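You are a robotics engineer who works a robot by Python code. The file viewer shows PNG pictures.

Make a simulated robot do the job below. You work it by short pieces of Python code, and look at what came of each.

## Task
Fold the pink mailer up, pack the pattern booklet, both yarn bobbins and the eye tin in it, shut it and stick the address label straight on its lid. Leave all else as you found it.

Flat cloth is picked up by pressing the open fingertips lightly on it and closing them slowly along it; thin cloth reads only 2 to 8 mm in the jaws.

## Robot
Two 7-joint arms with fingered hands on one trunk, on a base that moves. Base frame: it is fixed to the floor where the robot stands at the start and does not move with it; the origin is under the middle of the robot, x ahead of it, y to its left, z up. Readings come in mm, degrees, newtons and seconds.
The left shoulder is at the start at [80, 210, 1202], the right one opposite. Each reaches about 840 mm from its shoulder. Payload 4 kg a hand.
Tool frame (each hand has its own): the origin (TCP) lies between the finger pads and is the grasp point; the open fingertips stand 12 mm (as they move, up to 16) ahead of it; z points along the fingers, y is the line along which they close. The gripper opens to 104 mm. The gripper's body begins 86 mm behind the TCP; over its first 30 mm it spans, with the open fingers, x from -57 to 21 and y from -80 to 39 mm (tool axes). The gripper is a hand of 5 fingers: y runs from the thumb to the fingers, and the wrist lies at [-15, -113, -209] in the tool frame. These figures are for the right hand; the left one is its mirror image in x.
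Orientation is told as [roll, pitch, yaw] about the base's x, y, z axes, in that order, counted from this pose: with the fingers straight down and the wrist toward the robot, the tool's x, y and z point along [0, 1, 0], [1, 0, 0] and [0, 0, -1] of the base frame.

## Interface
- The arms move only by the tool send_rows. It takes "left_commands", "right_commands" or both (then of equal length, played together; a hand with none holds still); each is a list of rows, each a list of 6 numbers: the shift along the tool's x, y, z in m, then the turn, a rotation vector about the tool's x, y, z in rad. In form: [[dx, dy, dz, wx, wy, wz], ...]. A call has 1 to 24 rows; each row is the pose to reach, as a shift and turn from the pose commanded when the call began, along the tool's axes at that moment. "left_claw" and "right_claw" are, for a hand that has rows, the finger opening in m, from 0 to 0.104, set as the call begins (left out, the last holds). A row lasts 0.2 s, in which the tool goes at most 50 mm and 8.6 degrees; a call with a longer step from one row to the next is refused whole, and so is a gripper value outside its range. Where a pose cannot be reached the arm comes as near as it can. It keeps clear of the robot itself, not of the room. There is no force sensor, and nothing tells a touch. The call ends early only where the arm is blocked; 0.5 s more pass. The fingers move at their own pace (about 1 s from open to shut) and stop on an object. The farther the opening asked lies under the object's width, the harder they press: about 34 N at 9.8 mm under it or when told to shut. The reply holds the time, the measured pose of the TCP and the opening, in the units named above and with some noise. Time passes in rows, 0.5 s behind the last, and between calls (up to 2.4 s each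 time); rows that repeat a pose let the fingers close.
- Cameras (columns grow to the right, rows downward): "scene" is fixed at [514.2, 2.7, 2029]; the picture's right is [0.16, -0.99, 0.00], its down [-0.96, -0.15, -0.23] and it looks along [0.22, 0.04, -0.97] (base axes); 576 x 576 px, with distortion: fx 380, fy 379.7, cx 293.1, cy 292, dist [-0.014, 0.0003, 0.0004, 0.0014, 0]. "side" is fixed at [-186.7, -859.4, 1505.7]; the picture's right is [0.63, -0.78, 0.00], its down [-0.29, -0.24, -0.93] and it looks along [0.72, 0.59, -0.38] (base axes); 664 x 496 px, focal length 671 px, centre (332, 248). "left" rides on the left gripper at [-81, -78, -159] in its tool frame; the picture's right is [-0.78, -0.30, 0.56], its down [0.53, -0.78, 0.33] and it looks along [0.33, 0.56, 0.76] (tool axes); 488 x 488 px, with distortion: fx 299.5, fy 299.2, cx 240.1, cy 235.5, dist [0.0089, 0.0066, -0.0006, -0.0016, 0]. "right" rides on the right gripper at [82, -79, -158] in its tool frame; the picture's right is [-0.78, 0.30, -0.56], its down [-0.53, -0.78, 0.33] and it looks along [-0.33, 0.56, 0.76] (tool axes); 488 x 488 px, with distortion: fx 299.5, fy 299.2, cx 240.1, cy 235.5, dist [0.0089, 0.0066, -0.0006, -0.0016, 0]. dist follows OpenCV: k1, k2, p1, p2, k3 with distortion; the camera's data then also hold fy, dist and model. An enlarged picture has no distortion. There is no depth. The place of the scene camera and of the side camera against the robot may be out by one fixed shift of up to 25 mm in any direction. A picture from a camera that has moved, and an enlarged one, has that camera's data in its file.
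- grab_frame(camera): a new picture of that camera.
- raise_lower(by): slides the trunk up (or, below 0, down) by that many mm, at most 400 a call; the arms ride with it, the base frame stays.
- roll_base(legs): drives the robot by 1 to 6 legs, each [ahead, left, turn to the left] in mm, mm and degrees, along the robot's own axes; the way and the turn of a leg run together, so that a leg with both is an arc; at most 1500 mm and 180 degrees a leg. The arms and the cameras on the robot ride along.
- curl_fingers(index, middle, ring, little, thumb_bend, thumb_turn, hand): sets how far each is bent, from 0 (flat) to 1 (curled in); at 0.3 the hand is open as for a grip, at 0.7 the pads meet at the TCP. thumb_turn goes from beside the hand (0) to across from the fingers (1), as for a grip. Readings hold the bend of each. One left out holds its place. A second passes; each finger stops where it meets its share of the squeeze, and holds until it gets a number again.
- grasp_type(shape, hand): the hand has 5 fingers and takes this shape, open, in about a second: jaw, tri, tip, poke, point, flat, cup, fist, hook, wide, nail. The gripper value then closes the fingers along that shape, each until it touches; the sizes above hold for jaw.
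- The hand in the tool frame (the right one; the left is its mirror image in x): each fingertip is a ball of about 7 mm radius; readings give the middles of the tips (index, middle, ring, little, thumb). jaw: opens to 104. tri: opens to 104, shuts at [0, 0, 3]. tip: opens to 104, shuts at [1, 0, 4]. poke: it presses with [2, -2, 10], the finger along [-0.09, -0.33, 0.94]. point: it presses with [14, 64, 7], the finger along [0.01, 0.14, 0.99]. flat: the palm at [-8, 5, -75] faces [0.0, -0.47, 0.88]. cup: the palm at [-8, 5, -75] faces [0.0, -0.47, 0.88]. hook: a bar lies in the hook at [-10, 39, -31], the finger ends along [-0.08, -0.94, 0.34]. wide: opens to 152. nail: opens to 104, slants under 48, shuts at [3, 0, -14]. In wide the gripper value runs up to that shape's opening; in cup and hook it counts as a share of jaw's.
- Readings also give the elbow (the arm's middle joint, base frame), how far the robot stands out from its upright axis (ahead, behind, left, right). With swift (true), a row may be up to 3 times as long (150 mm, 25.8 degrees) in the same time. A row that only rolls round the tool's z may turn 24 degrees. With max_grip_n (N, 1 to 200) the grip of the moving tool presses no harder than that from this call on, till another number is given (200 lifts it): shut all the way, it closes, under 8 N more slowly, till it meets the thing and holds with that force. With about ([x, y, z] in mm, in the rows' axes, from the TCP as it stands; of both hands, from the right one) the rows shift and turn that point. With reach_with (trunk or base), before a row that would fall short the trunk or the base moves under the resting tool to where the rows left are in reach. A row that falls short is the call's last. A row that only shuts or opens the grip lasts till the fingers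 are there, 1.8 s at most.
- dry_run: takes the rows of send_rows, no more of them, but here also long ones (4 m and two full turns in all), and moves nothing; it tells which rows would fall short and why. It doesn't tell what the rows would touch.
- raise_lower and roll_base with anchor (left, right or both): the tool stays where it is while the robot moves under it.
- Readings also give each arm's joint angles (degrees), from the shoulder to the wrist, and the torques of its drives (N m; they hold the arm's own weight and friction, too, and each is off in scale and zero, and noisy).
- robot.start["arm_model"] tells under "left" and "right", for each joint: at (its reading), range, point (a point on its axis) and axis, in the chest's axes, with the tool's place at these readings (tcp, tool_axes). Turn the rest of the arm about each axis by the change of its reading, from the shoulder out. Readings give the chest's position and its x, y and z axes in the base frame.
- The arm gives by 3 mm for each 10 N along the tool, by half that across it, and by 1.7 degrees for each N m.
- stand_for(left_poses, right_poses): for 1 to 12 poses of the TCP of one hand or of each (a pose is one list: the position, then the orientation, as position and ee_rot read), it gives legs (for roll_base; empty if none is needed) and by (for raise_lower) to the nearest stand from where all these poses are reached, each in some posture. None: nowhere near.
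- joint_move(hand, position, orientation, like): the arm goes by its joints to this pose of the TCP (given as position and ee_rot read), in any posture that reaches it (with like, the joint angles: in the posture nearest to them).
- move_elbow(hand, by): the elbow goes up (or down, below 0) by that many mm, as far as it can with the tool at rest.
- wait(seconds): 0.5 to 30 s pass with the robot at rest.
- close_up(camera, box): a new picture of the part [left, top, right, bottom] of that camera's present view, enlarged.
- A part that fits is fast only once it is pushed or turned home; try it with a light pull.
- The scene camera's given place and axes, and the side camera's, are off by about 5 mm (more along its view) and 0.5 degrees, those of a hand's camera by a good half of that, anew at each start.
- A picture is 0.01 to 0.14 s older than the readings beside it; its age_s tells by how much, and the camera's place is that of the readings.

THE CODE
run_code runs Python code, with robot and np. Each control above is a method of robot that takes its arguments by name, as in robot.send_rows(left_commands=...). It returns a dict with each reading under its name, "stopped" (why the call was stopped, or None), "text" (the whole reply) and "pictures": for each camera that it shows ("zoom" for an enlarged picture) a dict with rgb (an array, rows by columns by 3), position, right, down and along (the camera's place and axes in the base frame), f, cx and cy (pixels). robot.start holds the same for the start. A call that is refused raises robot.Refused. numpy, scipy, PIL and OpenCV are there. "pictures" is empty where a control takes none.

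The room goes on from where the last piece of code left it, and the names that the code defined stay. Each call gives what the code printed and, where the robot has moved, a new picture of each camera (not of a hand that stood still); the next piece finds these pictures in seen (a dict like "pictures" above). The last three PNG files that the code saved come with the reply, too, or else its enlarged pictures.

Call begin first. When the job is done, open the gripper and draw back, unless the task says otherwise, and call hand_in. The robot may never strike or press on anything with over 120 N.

Request:
begin()

```text
The code runs in /workdir/runs/start0.
time_s: 0.0
left_position: [348.4, 320.1, 1097.3]
left_ee_rot: [-0.1, 0.0, 0.0]
left_grip_width: 103.6
left_shape: jaw
left_bend: [0.3, 0.3, 0.3, 0.3, 0.3, 0.97]
left_fingertips: [[-5.6, 57.0, 3.0], [10.7, 58.8, 4.3], [28.2, 60.1, 0.2], [43.2, 57.0, -19.0], [0.2, -58.6, 2.6]]
left_joint angles: [-101.5, -66.5, 141.6, 128.9, 75.6, -113.6, 27.5]
left_joint torques: [-0.38, -8.06, 1.57, -1.05, -0.16, 1.02, -0.08]
left_elbow: [121.0, 477.1, 1067.0]
right_position: [492.3, -39.4, 1065.7]
right_ee_rot: [0.0, 0.1, 0.1]
right_grip_width: 103.6
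right_shape: jaw
right_bend: [0.3, 0.3, 0.3, 0.3, 0.3, 0.97]
right_fingertips: [[6.0, 57.2, 2.6], [-11.5, 59.4, 4.6], [-28.2, 58.9, -0.3], [-42.6, 57.2, -18.4], [0.0, -58.8, 1.8]]
right_joint angles: [-38.4, 51.9, 13.6, 103.1, -29.3, -115.3, 4.6]
right_joint torques: [-0.75, 12.43, -0.11, 3.43, 0.21, 0.85, -0.05]
right_elbow: [253.1, -66.1, 1002.6]
trunk travel left (down, up): [-577.0, 263.0]
robot x, y, heading: [5.6, 1.2, 0.1]
stands out: [568.0, 270.0, 551.0, 299.0]
chest position: [1.5, 1.8, 1200.9]
chest axes: [[1.0, 0.0, -0.0021], [0.0, 1.0, -0.0014], [0.0021, 0.0014, 1.0]]
at 0 s; pictures: scene, right, left, side
```

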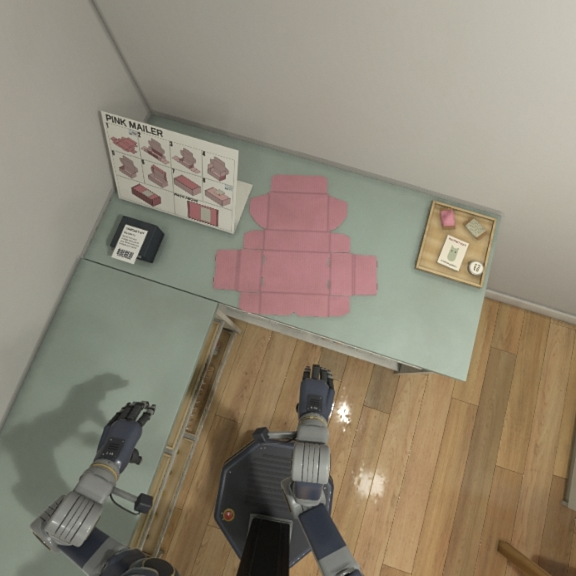

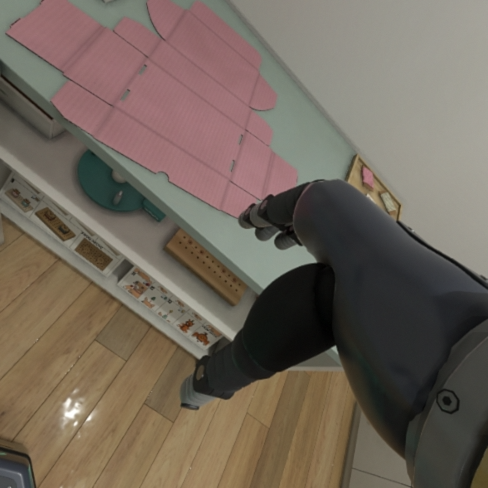

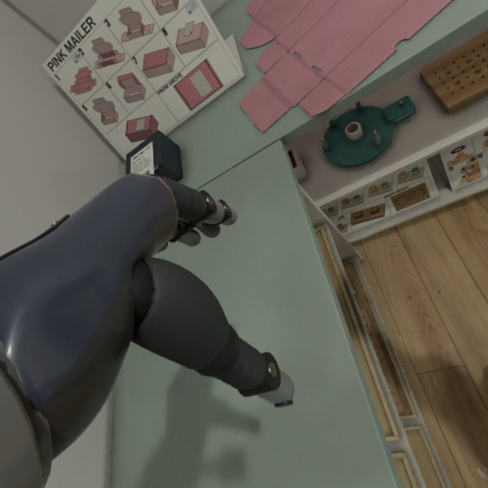

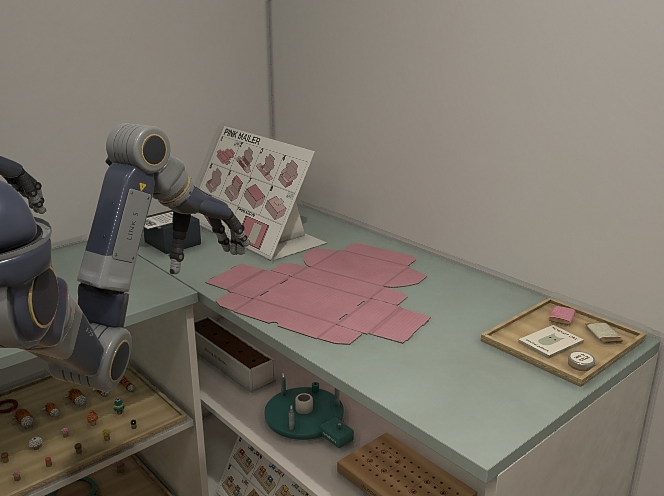

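```python
from PIL import Image
def save(p,name):
    Image.fromarray(p['rgb']).save(name)
r=robot.close_up(camera='scene',box=[95,105,255,240]); save(r['pictures']['zoom'],'a.png'); print(r['text']); print(r['pictures']['zoom']['rgb'].shape)
r=robot.close_up(camera='side',box=[190,120,320,260]); save(r['pictures']['zoom'],'b.png')
r=robot.close_up(camera='scene',box=[200,160,390,330]); save(r['pictures']['zoom'],'c.png')
print(robot.start.keys())
print(robot.start['arm_model'])
```

```text
3.56 times; it has an f, cx and cy of its own
(576, 576, 3)
dict_keys(['stopped', 'text', 'time_s', 'left_position', 'left_ee_rot', 'left_grip_width', 'left_shape', 'left_bend', 'left_fingertips', 'left_joint angles', 'left_joint torques', 'left_elbow', 'right_position', 'right_ee_rot', 'right_grip_width', 'right_shape', 'right_bend', 'right_fingertips', 'right_joint angles', 'right_joint torques', 'right_elbow', 'trunk travel left (down, up)', 'robot x, y, heading', 'stands out', 'chest position', 'chest axes', 'pictures', 'arm_model'])
{'left': {'at': [-101.46, -66.52, 141.55, 128.89, 75.65, -113.6, 27.47], 'range': [[-107.0, 107.0], [-66.0, 124.0], [-147.0, 147.0], [2.0, 147.0], [-164.0, 164.0], [-115.0, 115.0], [-172.0, 172.0]], 'point': [[77.4, 208.2, 70.6], [77.5, 208.3, 0.6], [94.0, 289.2, -35.2], [119.0, 474.5, -132.9], [146.8, 417.6, -58.0], [229.7, 331.2, 107.1], [272.0, 331.3, 51.3]], 'axis': [[-0.0021, -0.0014, 1.0], [-0.9801, 0.1986, -0.0017], [-0.183, -0.8995, 0.3968], [0.7195, -0.3976, -0.5694], [-0.4065, 0.4236, -0.8095], [-0.3671, -0.8871, -0.2799], [-0.6039, -0.0015, 0.797]], 'slides': [False, False, False, False, False, False, False], 'tcp': [343.8, 316.5, -101.8], 'tool_axes': [[-0.0007, 1.0, 0.0014], [1.0, 0.0007, 0.0027], [0.0027, 0.0014, -1.0]]}, 'right': {'at':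 [-38.38, 51.88, 13.65, 103.1, -29.33, -115.34, 4.59], 'range': [[-107.0, 107.0], [-66.0, 124.0], [-147.0, 147.0], [2.0, 147.0], [-164.0, 164.0], [-115.0, 115.0], [-172.0, 172.0]], 'point': [[77.4, -211.8, 70.0], [77.5, -211.7, 0.0], [133.1, -167.7, -55.4], [250.6, -68.6, -200.0], [279.9, -72.2, -106.4], [373.5, -57.8, 74.2], [415.8, -57.7, 18.4]], 'axis': [[0.0021, 0.0014, -1.0], [0.6209, -0.7839, 0.0002], [0.618, 0.4893, -0.6154], [0.4896, -0.8519, -0.1858], [0.4591, 0.0707, 0.8855], [0.0637, -0.9969, 0.0466], [0.6043, 0.0014, -0.7968]], 'slides': [False, False, False, False, False, False, False], 'tcp': [487.6, -42.4, -134.6], 'tool_axes': [[0.0, 1.0, 0.0018], [1.0, 0.0, 0.0031], [0.0031, 0.0018, -1.0]]}}
at 0 s; pictures: a.png, b.png, c.png
```

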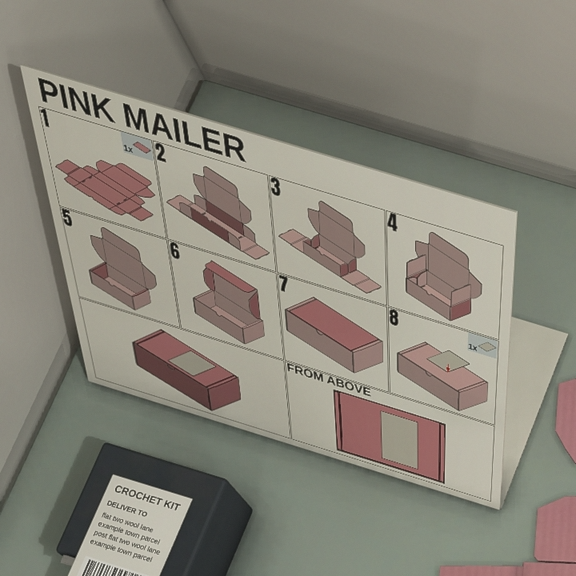

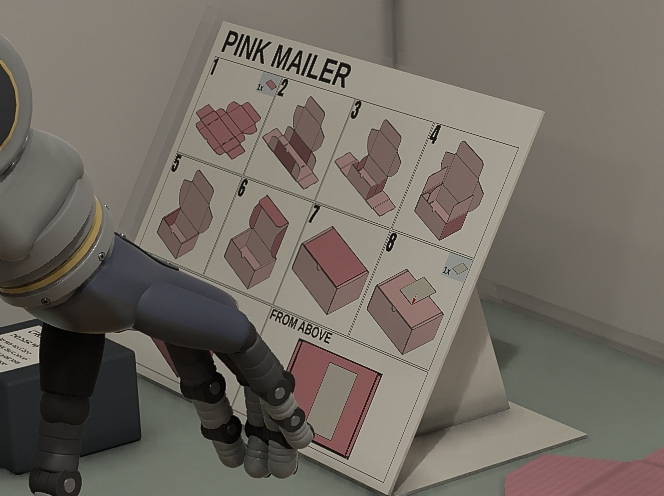

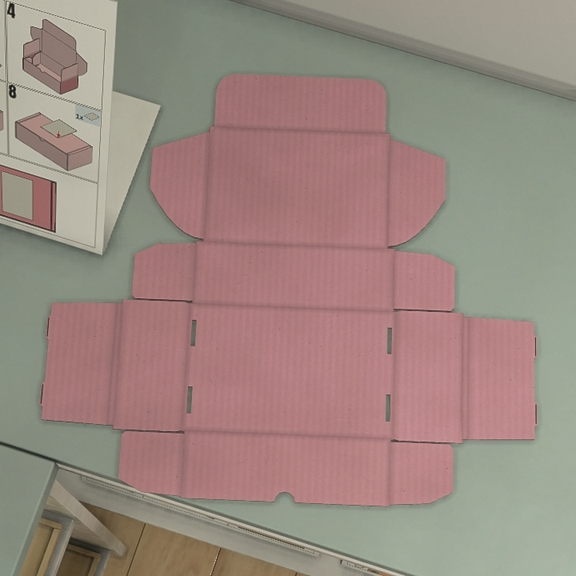

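```python
r=robot.close_up(camera='scene',box=[104,125,180,201]); save(r['pictures']['zoom'],'a.png'); print(r['text'])
r=robot.close_up(camera='scene',box=[165,140,241,216]); save(r['pictures']['zoom'],'b.png')
r=robot.close_up(camera='scene',box=[100,200,180,280]); save(r['pictures']['zoom'],'c.png')
```

```text
7.45 times; it has an f, cx and cy of its own
at 0 s; pictures: a.png, b.png, c.png
```

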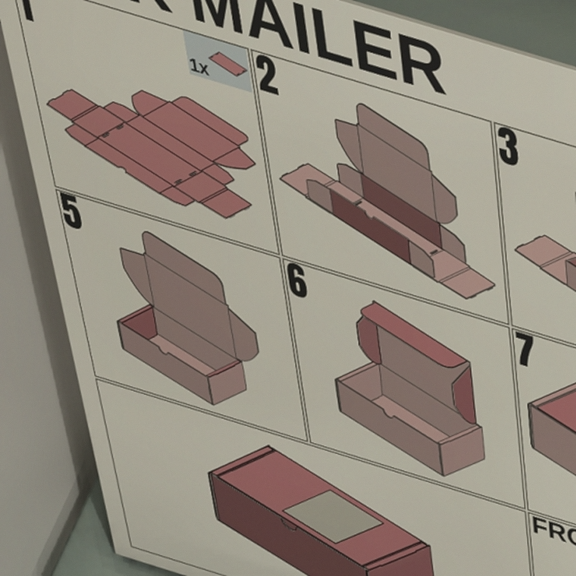

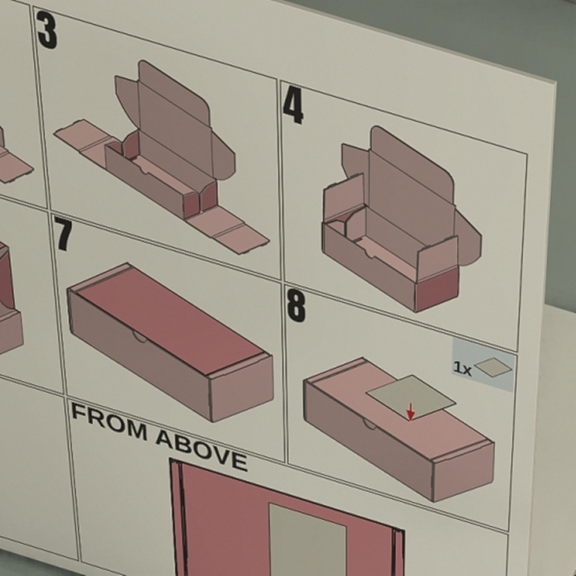

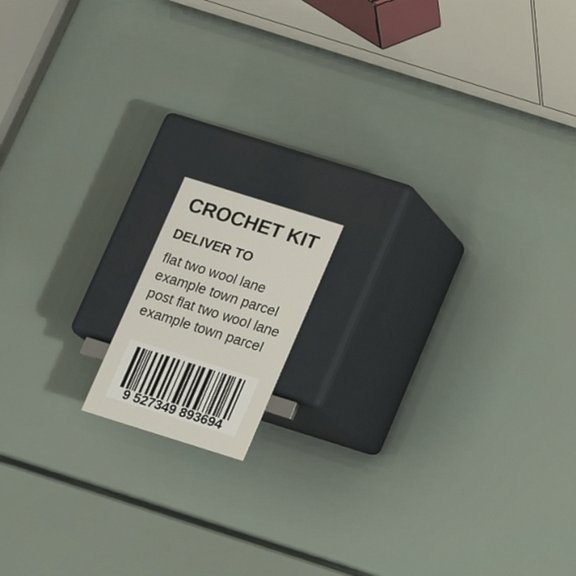

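```python
r=robot.close_up(camera='scene',box=[405,195,505,295]); save(r['pictures']['zoom'],'a.png'); print(r['text'])
r=robot.close_up(camera='side',box=[470,280,660,400]); save(r['pictures']['zoom'],'b.png')
r=robot.close_up(camera='side',box=[195,220,445,360]); save(r['pictures']['zoom'],'c.png')
```

```text
5.72 times; it has an f, cx and cy of its own
at 0 s; pictures: a.png, b.png, c.png
```

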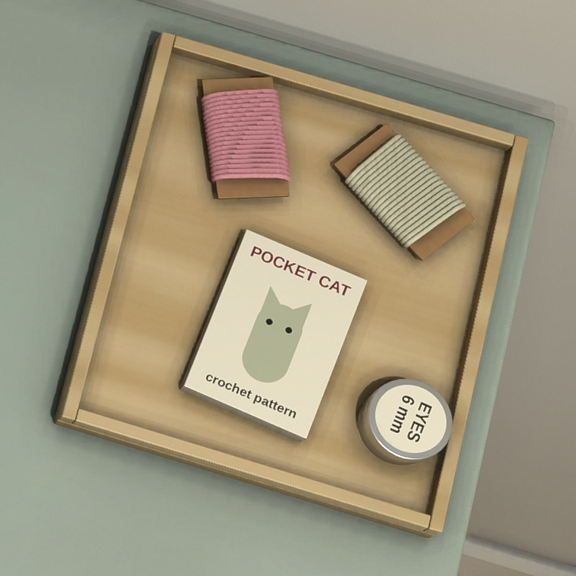

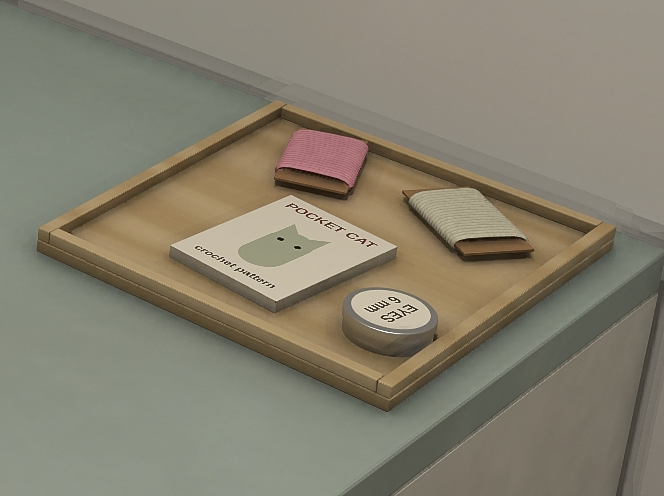

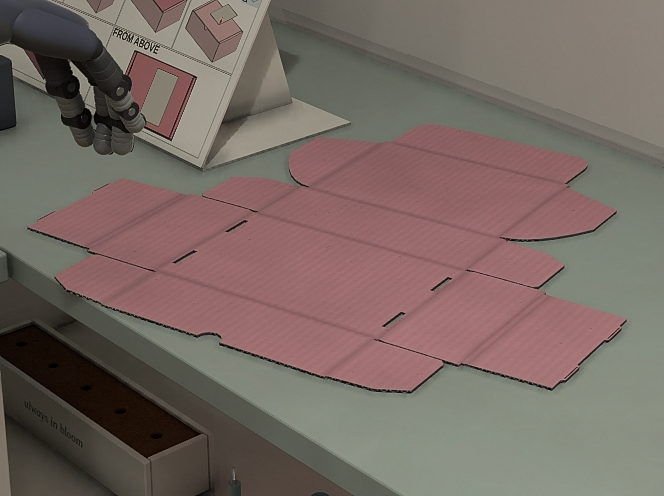

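```python
import cv2, json
from scipy.spatial.transform import Rotation as Rot
np.set_printoptions(precision=1,suppress=True,linewidth=160)
for k,p in robot.start['pictures'].items():
    print(k,{a:(b if a!='rgb' else b.shape) for a,b in p.items()})
def ray(p,u,v):
    fx=p['f']; fy=p.get('fy',fx)
    d=p.get('dist')
    if d is not None and np.any(d):
        K=np.array([[fx,0,p['cx']],[0,fy,p['cy']],[0,0,1.]])
        x,y=cv2.undistortPoints(np.array([[[u,v]]],float),K,np.array(d,float))[0,0]
    else:
        x=(u-p['cx'])/fx; y=(v-p['cy'])/fy
    r=x*np.array(p['right'])+y*np.array(p['down'])+np.array(p['along'])
    return np.array(p['position'],float), r/np.linalg.norm(r)
def onz(p,u,v,z):
    o,r=ray(p,u,v); return o+r*(z-o[2])/r[2]
def tri(*obs):
    A=np.zeros((3,3));b=np.zeros(3);rs=[]
    for p,u,v in obs:
        o,r=ray(p,u,v);M=np.eye(3)-np.outer(r,r);A+=M;b+=M@o;rs.append((o,M))
    X=np.linalg.solve(A,b)
    return X,[float(round(np.linalg.norm(M@(X-o)),1)) for o,M in rs]
def proj(p,X):
    d=np.array(X,float)-np.array(p['position'])
    x=d@np.array(p['right']);y=d@np.array(p['down']);z=d@np.array(p['along'])
    x/=z;y/=z
    dd=p.get('dist')
    if dd is not None and np.any(dd):
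        k1,k2,p1,p2,k3=dd;r2=x*x+y*y;s=1+k1*r2+k2*r2*r2+k3*r2**3
        x,y=x*s+2*p1*x*y+p2*(r2+2*x*x), y*s+p1*(r2+2*y*y)+2*p2*x*y
    return np.array([p['f']*x+p['cx'],p.get('fy',p['f'])*y+p['cy']])
def zoom(cam,box,name=None):
    p=robot.close_up(camera=cam,box=[int(b) for b in box])['pictures']['zoom']
    if name: save(p,name)
    return p
zs=zoom('scene',[200,160,390,330]); zd=zoom('side',[195,220,445,360])
print({a:(b if a!='rgb' else b.shape) for a,b in zs.items()})
print({a:(b if a!='rgb' else b.shape) for a,b in zd.items()})
pairs=[((193,333),(237,226)),((189,399),(186,257)),((389,340),(441,284)),((388,407),(394,320)),((284,493),(218,335)),((42,420),(28,228)),((536,439),(551,388)),((445,158),(616,211))]
for a,b in pairs: print(tri((zs,*a),(zd,*b)))
```

```text
scene {'position': array([ 514.2,    2.7, 2029. ]), 'right': array([ 0.2, -1. ,  0. ]), 'down': array([-1. , -0.2, -0.2]), 'along': array([ 0.2,  0. , -1. ]), 'f': 380.0, 'cx': 293.1, 'cy': 292.0, 'fy': 379.7, 'dist': array([-0.,  0.,  0.,  0.,  0.]), 'model': 'radial', 'age_s': 0.07, 'rgb': (576, 576, 3)}
right {'position': array([ 413.7,   42.9, 1223.9]), 'right': array([ 0.3, -0.8,  0.6]), 'down': array([-0.8, -0.5, -0.3]), 'along': array([ 0.6, -0.3, -0.8]), 'f': 299.5, 'cx': 240.1, 'cy': 235.5, 'fy': 299.2, 'dist': array([ 0.,  0., -0., -0.,  0.]), 'model': 'radial', 'age_s': 0.023, 'rgb': (488, 488, 3)}
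left {'position': array([ 269.9,  238.4, 1257.5]), 'right': array([-0.3, -0.8, -0.6]), 'down': array([-0.8,  0.5, -0.3]), 'along': array([ 0.6,  0.3, -0.8]), 'f': 299.5, 'cx': 240.1, 'cy': 235.5, 'fy': 299.2, 'dist': array([ 0.,  0., -0., -0.,  0.]), 'model': 'radial', 'age_s': 0.035, 'rgb': (488, 488, 3)}
side {'position': array([-186.7, -859.4, 1505.7]), 'right': array([ 0.6, -0.8,  0. ]), 'down': array([-0.3, -0.2, -0.9]), 'along': array([ 0.7,  0.6, -0.4]), 'f': 671.3, 'cx': 332.0, 'cy': 248.0, 'age_s': 0.071, 'rgb': (496, 664, 3)}
{'position': array([ 514.2,    2.7, 2029. ]), 'right': array([ 0.2, -1. ,  0. ]), 'down': array([-1. , -0.2, -0.2]), 'along': array([ 0.2,  0. , -1. ]), 'f': 1148.6, 'cx': 282.6, 'cy': 430.6, 'age_s': 0.07, 'rgb': (576, 576, 3)}
{'position': array([-186.7, -859.4, 1505.7]), 'right': array([ 0.6, -0.8,  0. ]), 'down': array([-0.3, -0.2, -0.9]), 'along': array([ 0.7,  0.6, -0.4]), 'f': 1783.1, 'cx': 363.9, 'cy': 136.4, 'age_s': 0.071, 'rgb': (496, 664, 3)}
(array([883.3, 161.9, 820.9]), [0.2, 0.2])
(array([808.7, 153.2, 820.4]), [0.0, 0.0])
(array([909.3, -51.7, 820.1]), [0.7, 0.7])
(array([833.6, -61. , 819.9]), [1.0, 1.0])
(array([723.5,  34.5, 819.2]), [0.5, 0.5])
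(array([760.2, 305.9, 821. ]), [0.0, 0.0])
(array([ 822.9, -222.6,  820.5]), [2.0, 2.0])
(array([1136.1,  -85.1,  818. ]), [0.5, 0.5])
at 0 s; pictures: 011_zoom.png, 012_zoom.png
```

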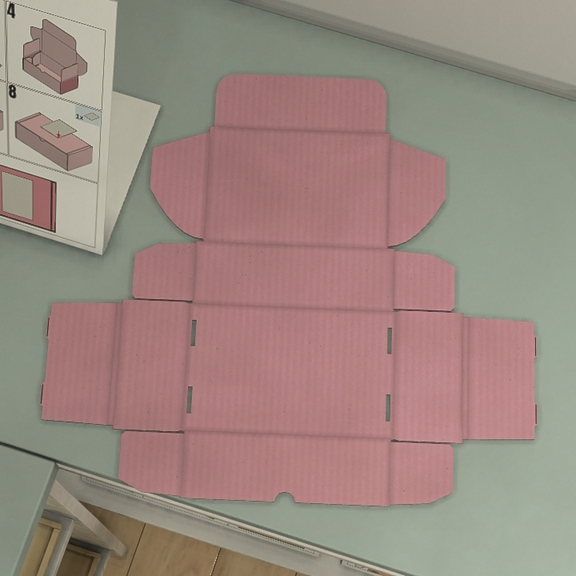

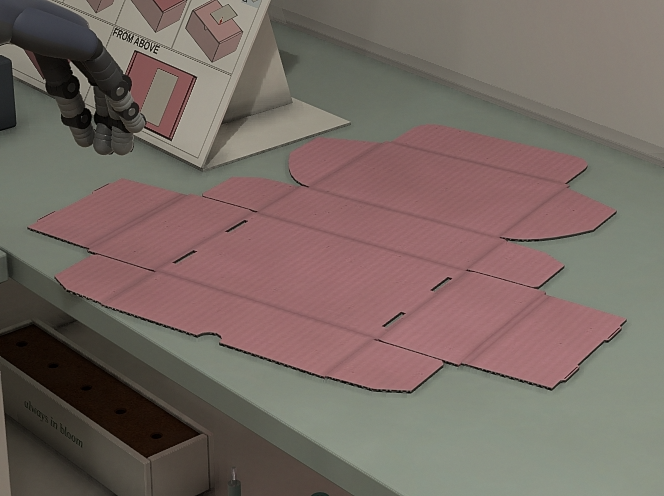

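```python
zr=zoom('right',[0,0,310,310],'a.png'); zl=zoom('left',[220,0,460,240],'b.png')
def ortho(p,z,x0,x1,y0,y1,s=1.5,name=None,grid=50):
    # image: up=+x, left=+y
    H=int((x1-x0)*s);W=int((y1-y0)*s)
    xs=x1-(np.arange(H)+.5)/s; ys=y1-(np.arange(W)+.5)/s
    X,Y=np.meshgrid(xs,ys,indexing='ij')
    P=np.stack([X,Y,np.full_like(X,z)],-1).reshape(-1,3)
    uv=proj(p,P).reshape(2,H,W).astype(np.float32)
    im=cv2.remap(p['rgb'],uv[0],uv[1],cv2.INTER_CUBIC)
    if grid:
        for x in np.arange(np.ceil(x0/grid)*grid,x1,grid):
            r=int((x1-x)*s); cv2.line(im,(0,r),(12,r),(255,255,0),1); cv2.putText(im,str(int(x)),(14,r+4),0,.4,(255,255,0),1)
            for y in np.arange(np.ceil(y0/grid)*grid,y1,grid): cv2.circle(im,(int((y1-y)*s),r),1,(255,255,0),-1)
        for y in np.arange(np.ceil(y0/grid)*grid,y1,grid):
            c=int((y1-y)*s); cv2.line(im,(c,0),(c,12),(255,255,0),1); cv2.putText(im,str(int(y)),(c-12,24),0,.4,(255,255,0),1)
    if name: Image.fromarray(im).save(name)
    return im
_=ortho(zs,820,660,1280,-280,360,1.5,'c.png')
```

```text
at 0 s; pictures: a.png, b.png, c.png
```

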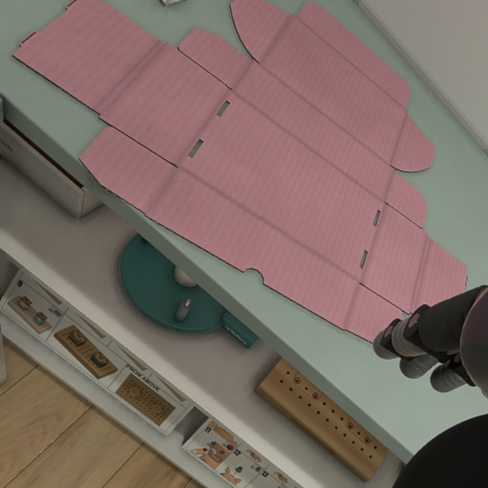

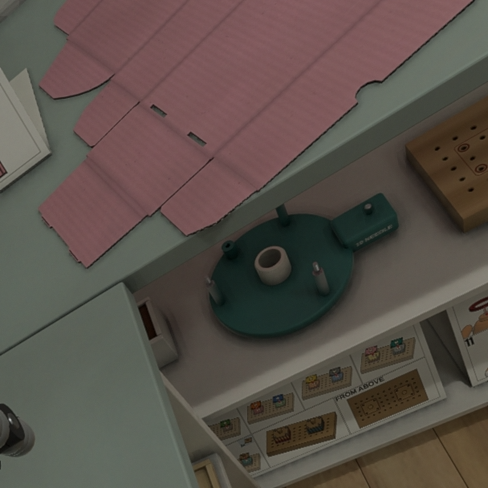

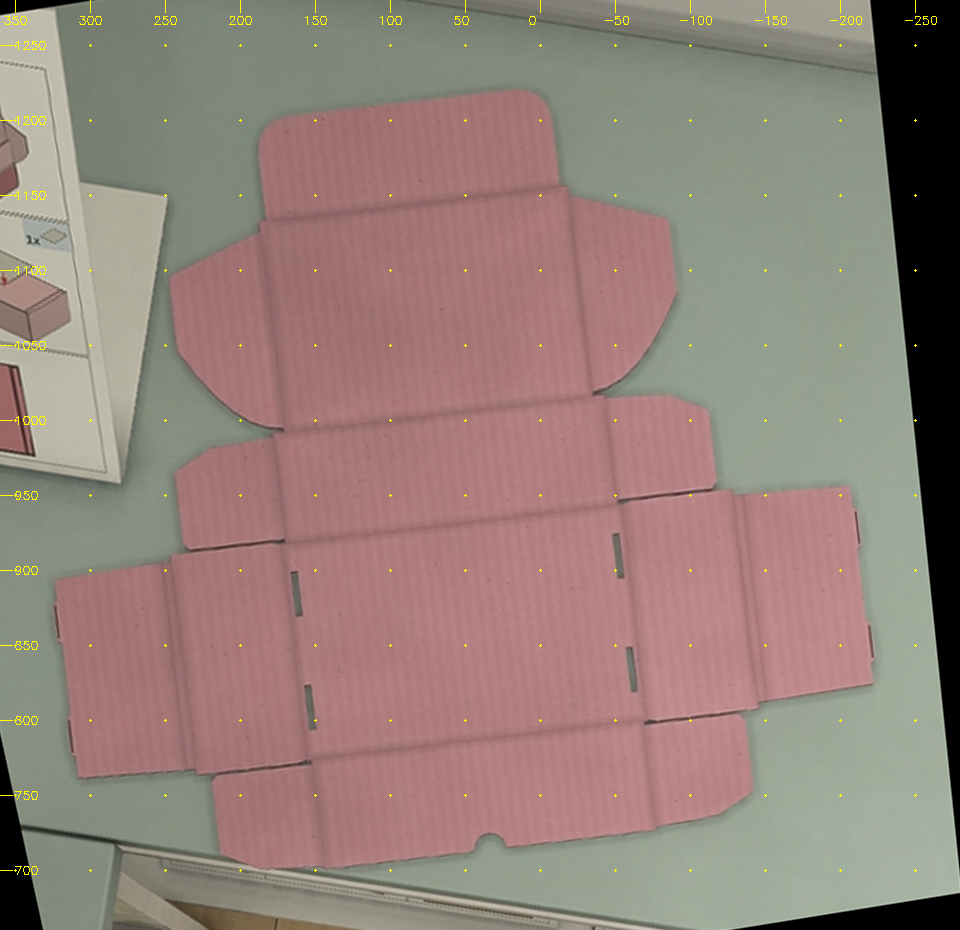

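```python
for a,b in [((224,108),(158,110)),((196,148),(197,138)),((256,269),(364,85)),((14,56),(87,267))]:
    print(tri((zr,*a),(zl,*b)))
for a in [(224,108),(196,148),(377,217),(364,259)]:
    print([onz(zr,*a,z) for z in (820,830,840)])
_=ortho(seen['scene'] if 'seen' in dir() and 'scene' in seen else robot.start['pictures']['scene'],820,0,1400,-900,900,0.6,'c.png',grid=100)
```

```text
(array([877.4, 151.7, 833.2]), [3.4, 3.4])
(array([800.6, 143.3, 835.2]), [2.9, 2.9])
(array([711.1,  31.3, 842.1]), [1.2, 1.2])
(array([761.7, 293.8, 829.6]), [3.5, 3.5])
[array([888. , 153.5, 820. ]), array([876.3, 150.7, 830. ]), array([864.5, 148. , 840. ])]
[array([811.7, 145.6, 820. ]), array([801.9, 143.1, 830. ]), array([792. , 140.5, 840. ])]
[array([911.9, -59.4, 820. ]), array([899.6, -56.9, 830. ]), array([887.3, -54.4, 840. ])]
[array([835.6, -68. , 820. ]), array([825.1, -65.2, 830. ]), array([814.7, -62.5, 840. ])]
at 0 s; pictures: c.png
```

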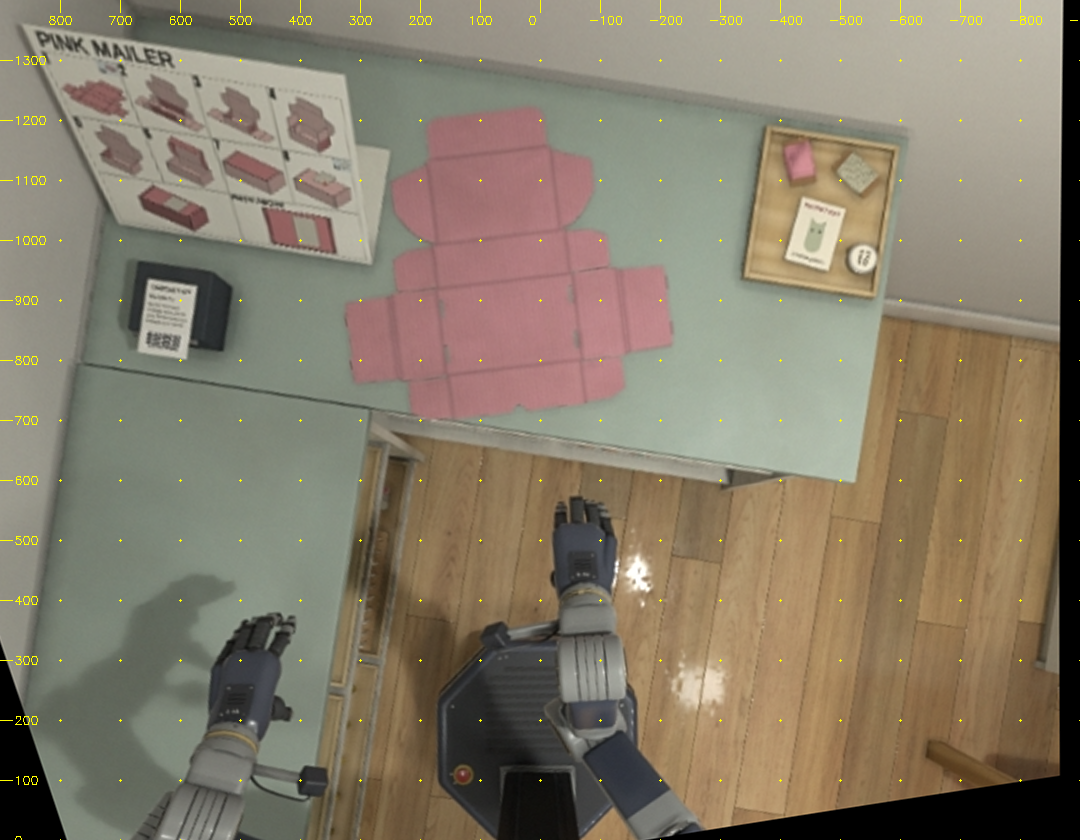

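```python
R0=np.array([[0,1,0],[1,0,0],[0,0,-1.]]).T
def E(r=0,p=0,y=0): return Rot.from_euler('xyz',[r,p,y],degrees=True).as_matrix()@R0
def toE(R): return Rot.from_matrix(R@R0.T).as_euler('xyz',degrees=True)
def RV(ax,deg): ax=np.array(ax,float); return Rot.from_rotvec(ax/np.linalg.norm(ax)*np.radians(deg)).as_matrix()
S={'r':robot.start}
CMD={}
def upd(r):
    S['r']={**S['r'],**r}; return r
def meas(h):
    r=S['r']; return np.array(r[h+'_position'],float),E(*r[h+'_ee_rot'])
def sync(*hs):
    for h in (hs or ('left','right')): CMD[h]=meas(h)
sync()
def tips(h):
    p,R=meas(h); return p+np.array(S['r'][h+'_fingertips'])@R.T
def st(*hs):
    r=S['r']
    for h in (hs or ('left','right')):
        p,R=meas(h)
        print(h,'pos',p,'rot',np.array(r[h+'_ee_rot']),'err',p-CMD[h][0],'aerr',np.degrees(Rot.from_matrix(R@CMD[h][1].T).as_rotvec()),'w',r[h+'_grip_width'],'q',np.array(r[h+'_joint angles']).round())
def interp(a,b,t):
    rv=Rot.from_matrix(a[1].T@b[1]).as_rotvec()
    return a[0]+(b[0]-a[0])*t, a[1]@Rot.from_rotvec(rv*t).as_matrix()
def dist(a,b): return np.linalg.norm(a[0]-b[0]),np.degrees(Rot.from_matrix(a[1].T@b[1]).magnitude())
def rel(c,p): return list(map(float,np.r_[c[1].T@(p[0]-c[0])/1000,Rot.from_matrix(c[1].T@p[1]).as_rotvec()]))
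def expand(W,step,ang):
    hs=list(W); n=max(len(W[h]) for h in hs); out={h:[] for h in hs}; cur={h:CMD[h] for h in hs}
    for i in range(n):
        tg={}
        for h in hs:
            w=W[h][min(i,len(W[h])-1)]; tg[h]=(np.array(w[0],float),cur[h][1] if w[1] is None else w[1])
        k=1
        for h in hs:
            d,a=dist(cur[h],tg[h]); k=max(k,int(np.ceil(d/step-1e-6)),int(np.ceil(a/ang-1e-6)))
        for h in hs:
            out[h]+= [interp(cur[h],tg[h],(j+1)/k) for j in range(k)]; cur[h]=tg[h]
    return out
def go(L=None,R=None,lc=None,rc=None,step=30,ang=7,hold=0,quiet=False,**kw):
    W={}
    if L is not None: W['left']=L if isinstance(L,list) else [L]
    if R is not None: W['right']=R if isinstance(R,list) else [R]
    if lc is not None and 'left' not in W: W['left']=[CMD['left']]
    if rc is not None and 'right' not in W: W['right']=[CMD['right']]
    out=expand(W,step,ang)
    for h in out: out[h]+=[out[h][-1]]*hold
    n=len(next(iter(out.values()))); i=0
    while i<n:
        m=min(24,n-i)
        while m>1 and any(dist(CMD[h],out[h][j])[1]>170 for h in out for j in range(i,i+m)): m-=1
        a={h+'_commands':[rel(CMD[h],p) for p in out[h][i:i+m]] for h in out}
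        if i==0:
            if lc is not None: a['left_claw']=lc/1000
            if rc is not None: a['right_claw']=rc/1000
        r=upd(robot.send_rows(**a,**kw))
        for h in out: CMD[h]=out[h][i+m-1]
        if r['stopped']:
            print('STOPPED:',r['stopped']); st(*out); sync(*out); return False
        i+=m
    if not quiet: st(*out)
    return True
def dry(L=None,R=None,step=48,ang=8.4):
    W={}
    if L is not None: W['left']=L if isinstance(L,list) else [L]
    if R is not None: W['right']=R if isinstance(R,list) else [R]
    r=robot.dry_run(**{h+'_commands':[rel(CMD[h],(np.array(p[0],float),p[1])) for p in W[h]] for h in W})
    print(r['text']); return r
r=upd(robot.roll_base(legs=[[260,-20,0]])); print(r['text']); sync()
```

```text
time_s: 2.5
left_position: [610.5, 299.5, 1097.1]
left_ee_rot: [-0.2, 0.1, 0.0]
left_grip_width: 103.6
left_shape: jaw
left_bend: [0.3, 0.3, 0.3, 0.3, 0.3, 0.97]
left_fingertips: [[-5.6, 57.0, 3.0], [10.7, 58.8, 4.3], [28.2, 60.1, 0.2], [43.2, 57.0, -19.0], [0.2, -58.6, 2.6]]
left_joint angles: [-101.5, -66.6, 141.5, 128.8, 75.7, -113.6, 27.5]
left_joint torques: [-0.01, -8.48, 1.81, -0.76, -0.07, 0.91, -0.04]
left_elbow: [383.6, 456.9, 1065.8]
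right_position: [753.8, -59.9, 1065.1]
right_ee_rot: [0.0, 0.2, 0.1]
right_grip_width: 103.6
right_shape: jaw
right_bend: [0.3, 0.3, 0.3, 0.3, 0.3, 0.97]
right_fingertips: [[6.0, 57.2, 2.6], [-11.5, 59.4, 4.6], [-28.2, 58.9, -0.3], [-42.6, 57.2, -18.4], [0.0, -58.8, 1.8]]
right_joint angles: [-38.4, 51.9, 13.6, 103.0, -29.3, -115.4, 4.6]
right_joint torques: [-1.15, 12.61, -0.56, 3.73, 0.1, 0.71, -0.09]
right_elbow: [512.0, -84.6, 999.1]
trunk travel left (down, up): [-577.0, 263.0]
robot x, y, heading: [261.3, -22.2, -0.1]
stands out: [569.0, 270.0, 551.0, 299.0]
chest position: [265.1, -18.9, 1200.3]
chest axes: [[1.0, 0.0, -0.0028], [0.0, 1.0, -0.0015], [0.0028, 0.0015, 1.0]]
at 3 s; pictures: scene, right, left, side
```

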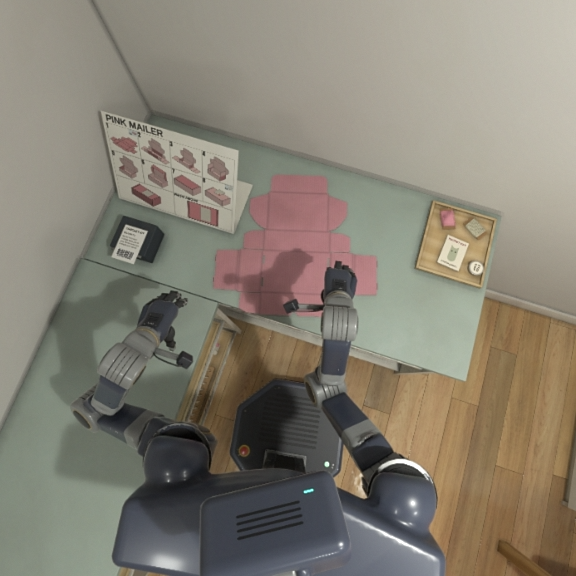

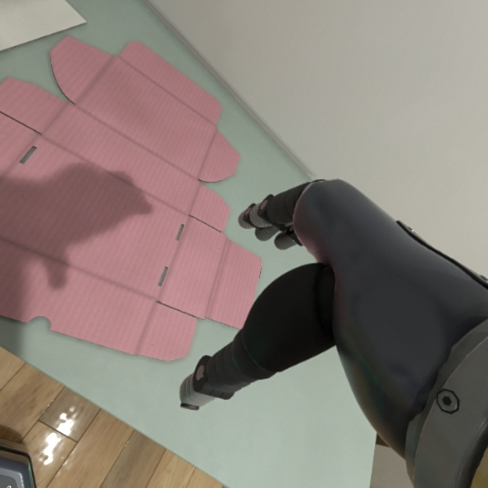

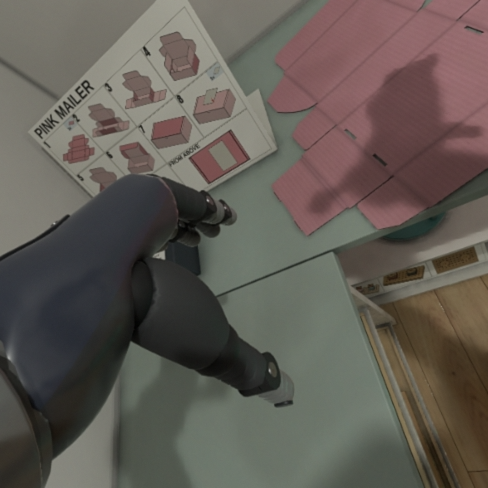

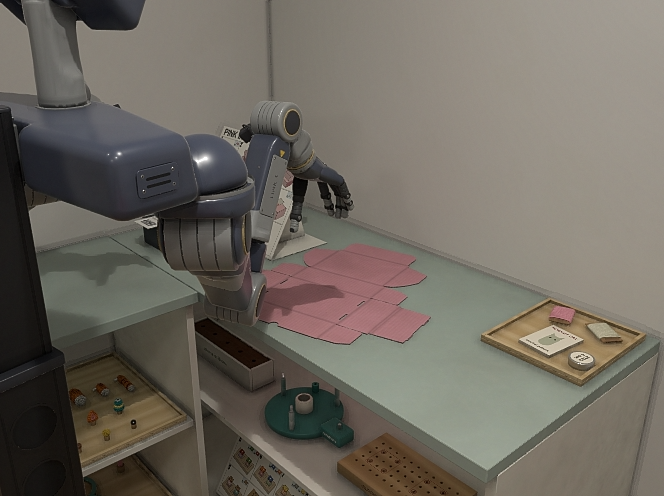

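```python
from scipy.optimize import least_squares
AM=robot.start['arm_model']
def chest():
    r=S['r']; return np.array(r['chest position'],float),np.array(r['chest axes'],float).T
def fk(h,q,ch=None):
    m=AM[h]; R=np.eye(3); t=np.zeros(3); pts=[]
    for i in range(7):
        p=np.array(m['point'][i]); pts.append(R@p+t)
        Ri=RV(m['axis'][i],q[i]-m['at'][i]); ti=p-Ri@p
        t=R@ti+t; R=R@Ri
    cp,cR=ch or chest()
    return cp+cR@(R@np.array(m['tcp'])+t), cR@R@np.array(m['tool_axes']).T, cp+np.array(pts)@cR.T
for h in ('left','right'):
    p,R,pts=fk(h,S['r'][h+'_joint angles']); print(p,toE(R),meas(h)[0]);print(pts)
def ik(h,p,R,q0,ch=None,w=0.02):
    rg=np.array(AM[h]['range']); mid=rg.mean(1); half=(rg[:,1]-rg[:,0])/2
    def f(q):
        a,B,_=fk(h,q,ch)
        return np.r_[a-p,np.degrees(Rot.from_matrix(B@R.T).as_rotvec())*4,w*100*((q-mid)/half)**3]
    s=least_squares(f,np.clip(q0,rg[:,0]+1,rg[:,1]-1),bounds=(rg[:,0],rg[:,1]),max_nfev=60)
    return s.x,np.linalg.norm(s.fun[:6]),np.min(half-abs(s.x-mid))
def iks(h,p,R,n=12,ch=None):
    rg=np.array(AM[h]['range']); out=[]; rs=np.random.RandomState(0)
    for i in range(n):
        q,e,mg=ik(h,np.array(p,float),R,rs.uniform(rg[:,0],rg[:,1])*.7,ch)
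        if e<2 and not any(np.abs(q-o[0]).max()<12 for o in out): out.append((q,mg,fk(h,q,ch)[2][3]))
    out.sort(key=lambda o:-o[1])
    for o in out: print(h,o[0].round(),'margin',round(o[1]),'elbow',o[2].round())
    return out
_=iks('right',[820,-60,900],E(0,0,30)); _=iks('left',[820,150,900],E(0,0,-30))
zr2=zoom('right',[0,100,260,360],'a.png'); zl2=zoom('left',[265,0,488,223],'b.png')
```

```text
[ 608.8  297.4 1097.1] [-0.   0.1  0. ] [ 610.5  299.5 1097.1]
[[ 342.7  189.4 1270.4]
 [ 342.6  189.4 1200.4]
 [ 359.1  270.3 1164.5]
 [ 383.9  455.6 1066.7]
 [ 412.   398.7 1141.6]
 [ 495.6  312.5 1306.5]
 [ 537.6  312.5 1250.5]]
[ 752.1  -61.  1064.1] [-0.   0.1  0.1] [ 753.8  -59.9 1065.1]
[[ 342.7 -230.6 1270.4]
 [ 342.6 -230.6 1200.4]
 [ 398.  -186.7 1144.8]
 [ 515.2  -87.7  999.8]
 [ 544.8  -91.  1093.3]
 [ 639.   -76.  1273.5]
 [ 681.1  -76.  1217.5]]
right [ 29.  61. -77.  86.  45. -65.  24.] margin 50 elbow [ 561. -371. 1048.]
right [ 22.  48. -58.  86.  34. -74.  12.] margin 41 elbow [ 535. -326.  990.]
right [-56.  55.  70.  86. -25. -79. -49.] margin 36 elbow [ 463.  -18. 1025.]
right [-57.  86. 104.  86. 130.  60. 106.] margin 34 elbow [ 487.   32. 1184.]
right [  1.  36. -23.  86.  18. -82.  -4.] margin 33 elbow [ 503. -241.  946.]
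right [  30.   77.  -95.   86. -123.   52. -144.] margin 28 elbow [ 587. -393. 1136.]
left [ 39.  43. -52.  89.  42. -77.  -9.] margin 38 elbow [483. 325. 972.]
left [-39.  88. 107.  89. 131.  71.  87.] margin 33 elbow [ 563.  -15. 1195.]
left [ 22.  34. -24.  89.  29. -86. -20.] margin 29 elbow [482. 254. 942.]
left [-37.  50.  65.  89. -14. -91. -61.] margin 24 elbow [ 513.   41. 1002.]
left [  30.   37.  -37.   89. -145.   83.  165.] margin 7 elbow [482. 285. 952.]
at 3 s; pictures: a.png, b.png
```

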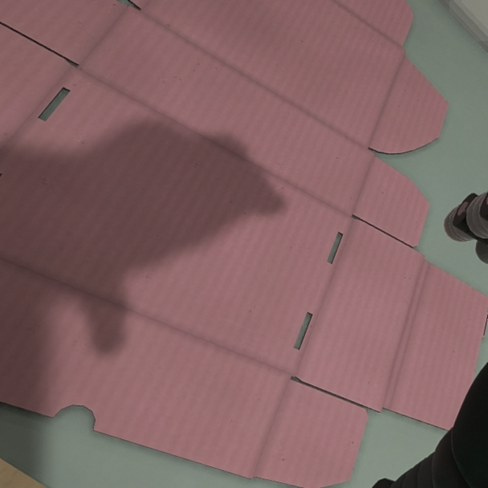

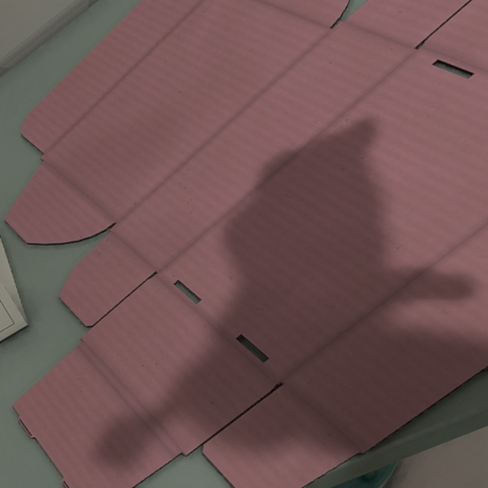

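```python
print(tri((zr,224,108),(zl,158,110),(zr2,54,104),(zl2,187.5,291.5)))
print(tri((zr,377,217),(zr2,335,248),(zl2,453,69)))
print(tri((zr,196,148),(zl,197,138),(zl2,252.5,348)))
print(tri((zr,364,259),(zr2,303,331)))
print(tri((zr,224,108),(zr2,54,104)),tri((zl,158,110),(zl2,187.5,291.5)))
for q0 in ([60,65,-70,100,50,-80,10],[70,80,-90,100,60,-60,30]):
  for h,p,R in (('left',[680,260,1000],E(0,0,-30)),('right',[700,-250,1000],E(0,0,30))):
    q,e,mg=ik(h,np.array(p,float),R,np.array(q0,float)); print(h,q,e,mg,fk(h,q)[2][3])
```

```text
(array([878.3, 151.6, 833.2]), [3.9, 2.9, 1.9, 2.9])
(array([901.8, -56.2, 830.9]), [2.3, 1.9, 3.7])
(array([807.4, 143.4, 830.4]), [4.2, 2.3, 2.0])
(array([828.7, -65. , 826.5]), [1.2, 1.2])
(array([878.6, 151.8, 828.2]), [0.6, 0.6]) (array([880.7, 152.3, 834.8]), [0.3, 0.3])
left [ 83.5  67.  -72.2 116.   78.1 -78.2  -4.1] 0.010647487530192819 23.462170656296337 [ 354.4  463.5 1077.4]
right [ 74.5  73.  -76.8 116.6  74.6 -72.4   8.4] 0.006681543427304068 30.39488631580032 [ 400.4 -510.9 1108.2]
left [ 83.5  67.  -72.2 116.   78.1 -78.2  -4.1] 0.01064750685441834 23.46216995384151 [ 354.4  463.5 1077.4]
right [ 74.5  73.  -76.8 116.6  74.6 -72.4   8.4] 0.006681452368748226 30.3948862586076 [ 400.4 -510.9 1108.2]
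at 3 s; pictures: none, as the robot has not moved
```

```python
r=upd(robot.raise_lower(by=150)); sync()
def jm(h,p,R,like=None):
    kw={} if like is None else {'like':[float(x) for x in like]}
    try:
        r=upd(robot.joint_move(hand=h,position=[float(x) for x in p],orientation=[float(x) for x in toE(R)],**kw))
        CMD[h]=(np.array(p,float),R)
        if r['stopped']: print('STOPPED',r['stopped']); sync(h)
        st(h); return True
    except robot.Refused as e: print('refused',e); return False
jm('right',[700,-250,1150],E(0,0,30),[74,73,-77,116,75,-72,8])
jm('left',[680,260,1150],E(0,0,-30),[83,67,-72,116,78,-78,-4])
print(S['r']['chest position'])
```

```text
right pos [ 699.8 -250.1 1150.7] rot [-0.2  0.1 30.3] err [-0.2 -0.1  0.7] aerr [-0.2 -0.   0.3] w 103.6 q [ 74.  70. -75. 117.  73. -75.   7.]
refused it found no way there; nothing moved
[263.8, -18.7, 1352.8]
at 9 s; pictures: scene, right, left, side
```

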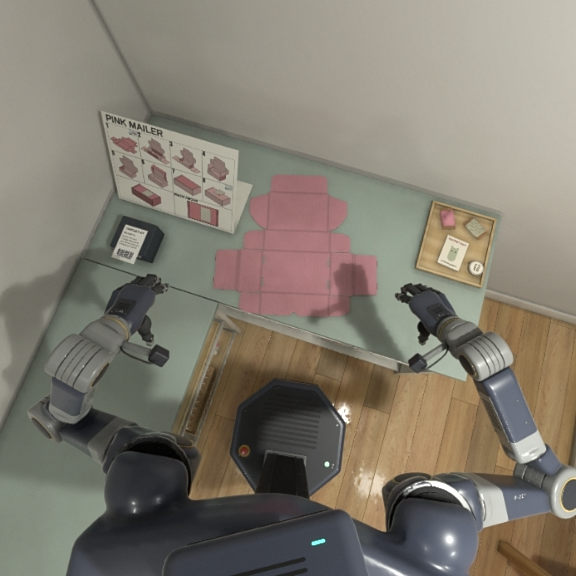

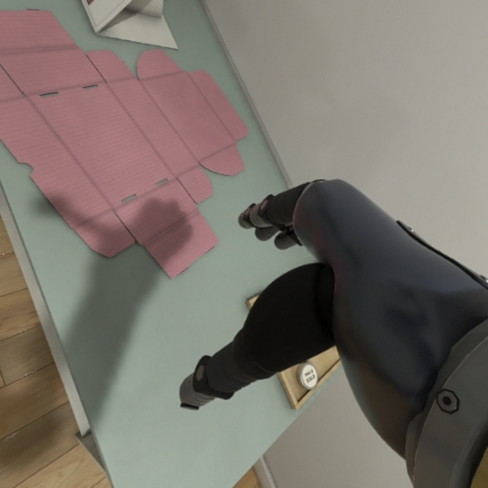

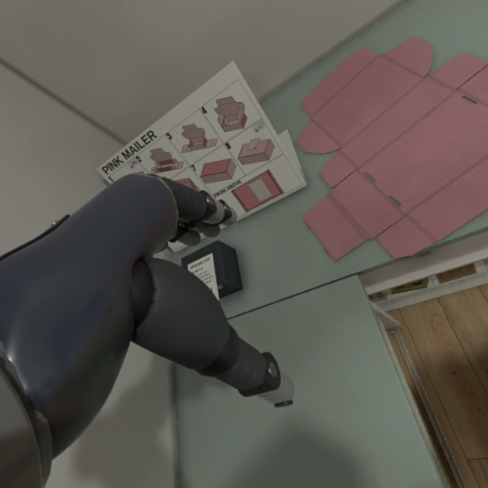

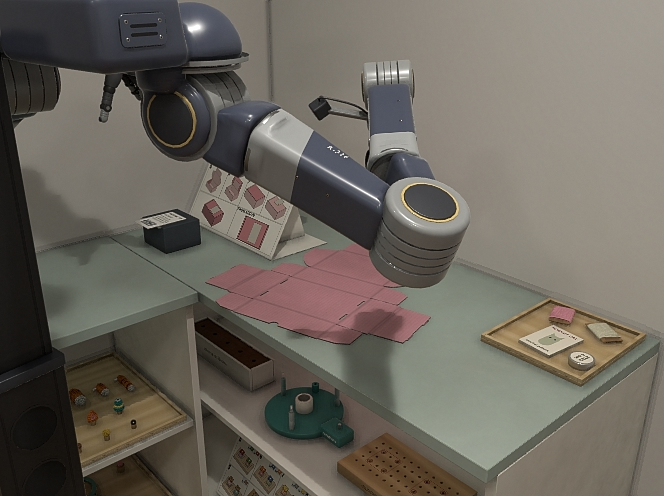

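```python
qs=[S['r']['left_joint angles'],[-90,-35,110,115,40,-105,10],[-60,-5,60,110,10,-100,0],[-10,20,5,110,10,-100,0],[40,45,-40,112,45,-95,0],[83,67,-72,116,78,-78,-4]]
for a,b in zip(qs[:-1],qs[1:]):
    for t in (0,.5):
        q=np.array(a)*(1-t)+np.array(b)*t
        p,R,pts=fk('left',q); print(q.round(),p,toE(R),'elbow',pts[3])
```

```text
[-102.  -66.  142.  129.   76. -114.   27.] [ 608.3  298.2 1250.2] [-0.  -0.1  0.1] elbow [ 382.6  455.5 1219.1]
[ -96.  -51.  126.  122.   58. -109.   19.] [ 619.3  331.  1151.6] [-3.8 10.   7.3] elbow [ 347.7  415.1 1154.4]
[ -90  -35  110  115   40 -105   10] [ 606.8  323.9 1039.7] [-3.6 20.7  8.7] elbow [ 322.6  356.4 1103.7]
[ -75.  -20.   85.  112.   25. -102.    5.] [567.6 256.8 953.1] [-4.8 30.3  3.7] elbow [ 295.2  285.4 1072. ]
[ -60   -5   60  110   10 -100    0] [582.5 167.8 928.6] [-5.9 29.3 -6. ] elbow [ 308.4  212.5 1055.3]
[ -35.    8.   32.  110.   10. -100.    0.] [640.4  95.3 978.1] [-13.7  19.5 -11.9] elbow [ 353.7  168.3 1053.6]
[ -10   20    5  110   10 -100    0] [ 717.9   92.1 1057.1] [ -9.3   6.4 -12.8] elbow [ 423.8  173.7 1064.5]
[ 15.  32. -18. 111.  28. -98.   0.] [ 763.   104.  1147.5] [ -7.8  -7.4 -20.5] elbow [ 480.1  233.4 1090.1]
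[ 40  45 -40 112  45 -95   0] [ 758.7  150.7 1178.5] [  0.1  -8.1 -28.2] elbow [ 487.4  329.3 1130.6]
[ 62.  56. -56. 114.  62. -86.  -2.] [ 737.5  202.7 1184.1] [  4.1  -7.  -32.1] elbow [ 442.5  410.9 1176.6]
at 9 s; pictures: none, as the robot has not moved
```

```python
r=upd(robot.raise_lower(by=80)); sync()
qs=[[-88,-35,112,135,40,-108,12],[-60,-8,70,135,12,-105,3],[-15,15,15,130,10,-102,0],[40,45,-40,118,45,-95,0],[83,67,-72,116,78,-78,-4]]
for q in qs:
    p,R,pts=fk('left',q); print(q,p,toE(R),'elbow',pts[3])
    if not jm('left',p,R,q): break
```

```text
[-88, -35, 112, 135, 40, -108, 12] [ 592.1  288.7 1188.5] [1.7 6.6 4.8] elbow [ 317.1  352.8 1181.8]
left pos [ 591.9  288.6 1188.9] rot [1.8 6.3 5.1] err [-0.2 -0.1  0.4] aerr [ 0.1 -0.3  0.2] w 103.6 q [-81. -51. 100. 136.  49. -96.  25.]
[-60, -8, 70, 135, 12, -105, 3] [ 587.5  207.9 1124.7] [-2.7 10.2  4. ] elbow [ 300.9  220.2 1135.1]
left pos [ 588.1  207.4 1124.3] rot [-2.8 10.5  4.3] err [ 0.6 -0.5 -0.4] aerr [-0.1  0.3  0.3] w 103.6 q [ -57.   -8.   66.  135.   12. -105.    3.]
[-15, 15, 15, 130, 10, -102, 0] [ 682.7  116.2 1201.6] [-9.5 -6.4 -7.6] elbow [ 397.   167.9 1136.1]
left pos [ 683.1  116.3 1200.6] rot [-9.4 -6.2 -7.6] err [ 0.4  0.1 -1. ] aerr [0.2 0.2 0.1] w 103.6 q [ -17.   15.   17.  130.    9. -102.   -0.]
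[40, 45, -40, 118, 45, -95, 0] [ 744.7  135.  1277.5] [  3.6 -12.2 -31.5] elbow [ 487.7  327.2 1208.3]
left pos [ 745.3  134.3 1277.4] rot [  3.4 -12.2 -31.5] err [ 0.6 -0.7 -0.1] aerr [-0.2  0.1  0. ] w 103.6 q [ 60.  70. -69. 118.  61. -72.  18.]
[83, 67, -72, 116, 78, -78, -4] [ 681.7  255.8 1232.5] [  0.2  -0.3 -30.3] elbow [ 356.5  461.5 1308.7]
left pos [ 683.   255.7 1232.7] rot [  0.2  -0.3 -30.4] err [ 1.3 -0.1  0.2] aerr [-0.   0.  -0.1] w 103.6 q [ 82.  66. -71. 116.  77. -80.  -4.]
at 23 s; pictures: scene, right, left, side
```

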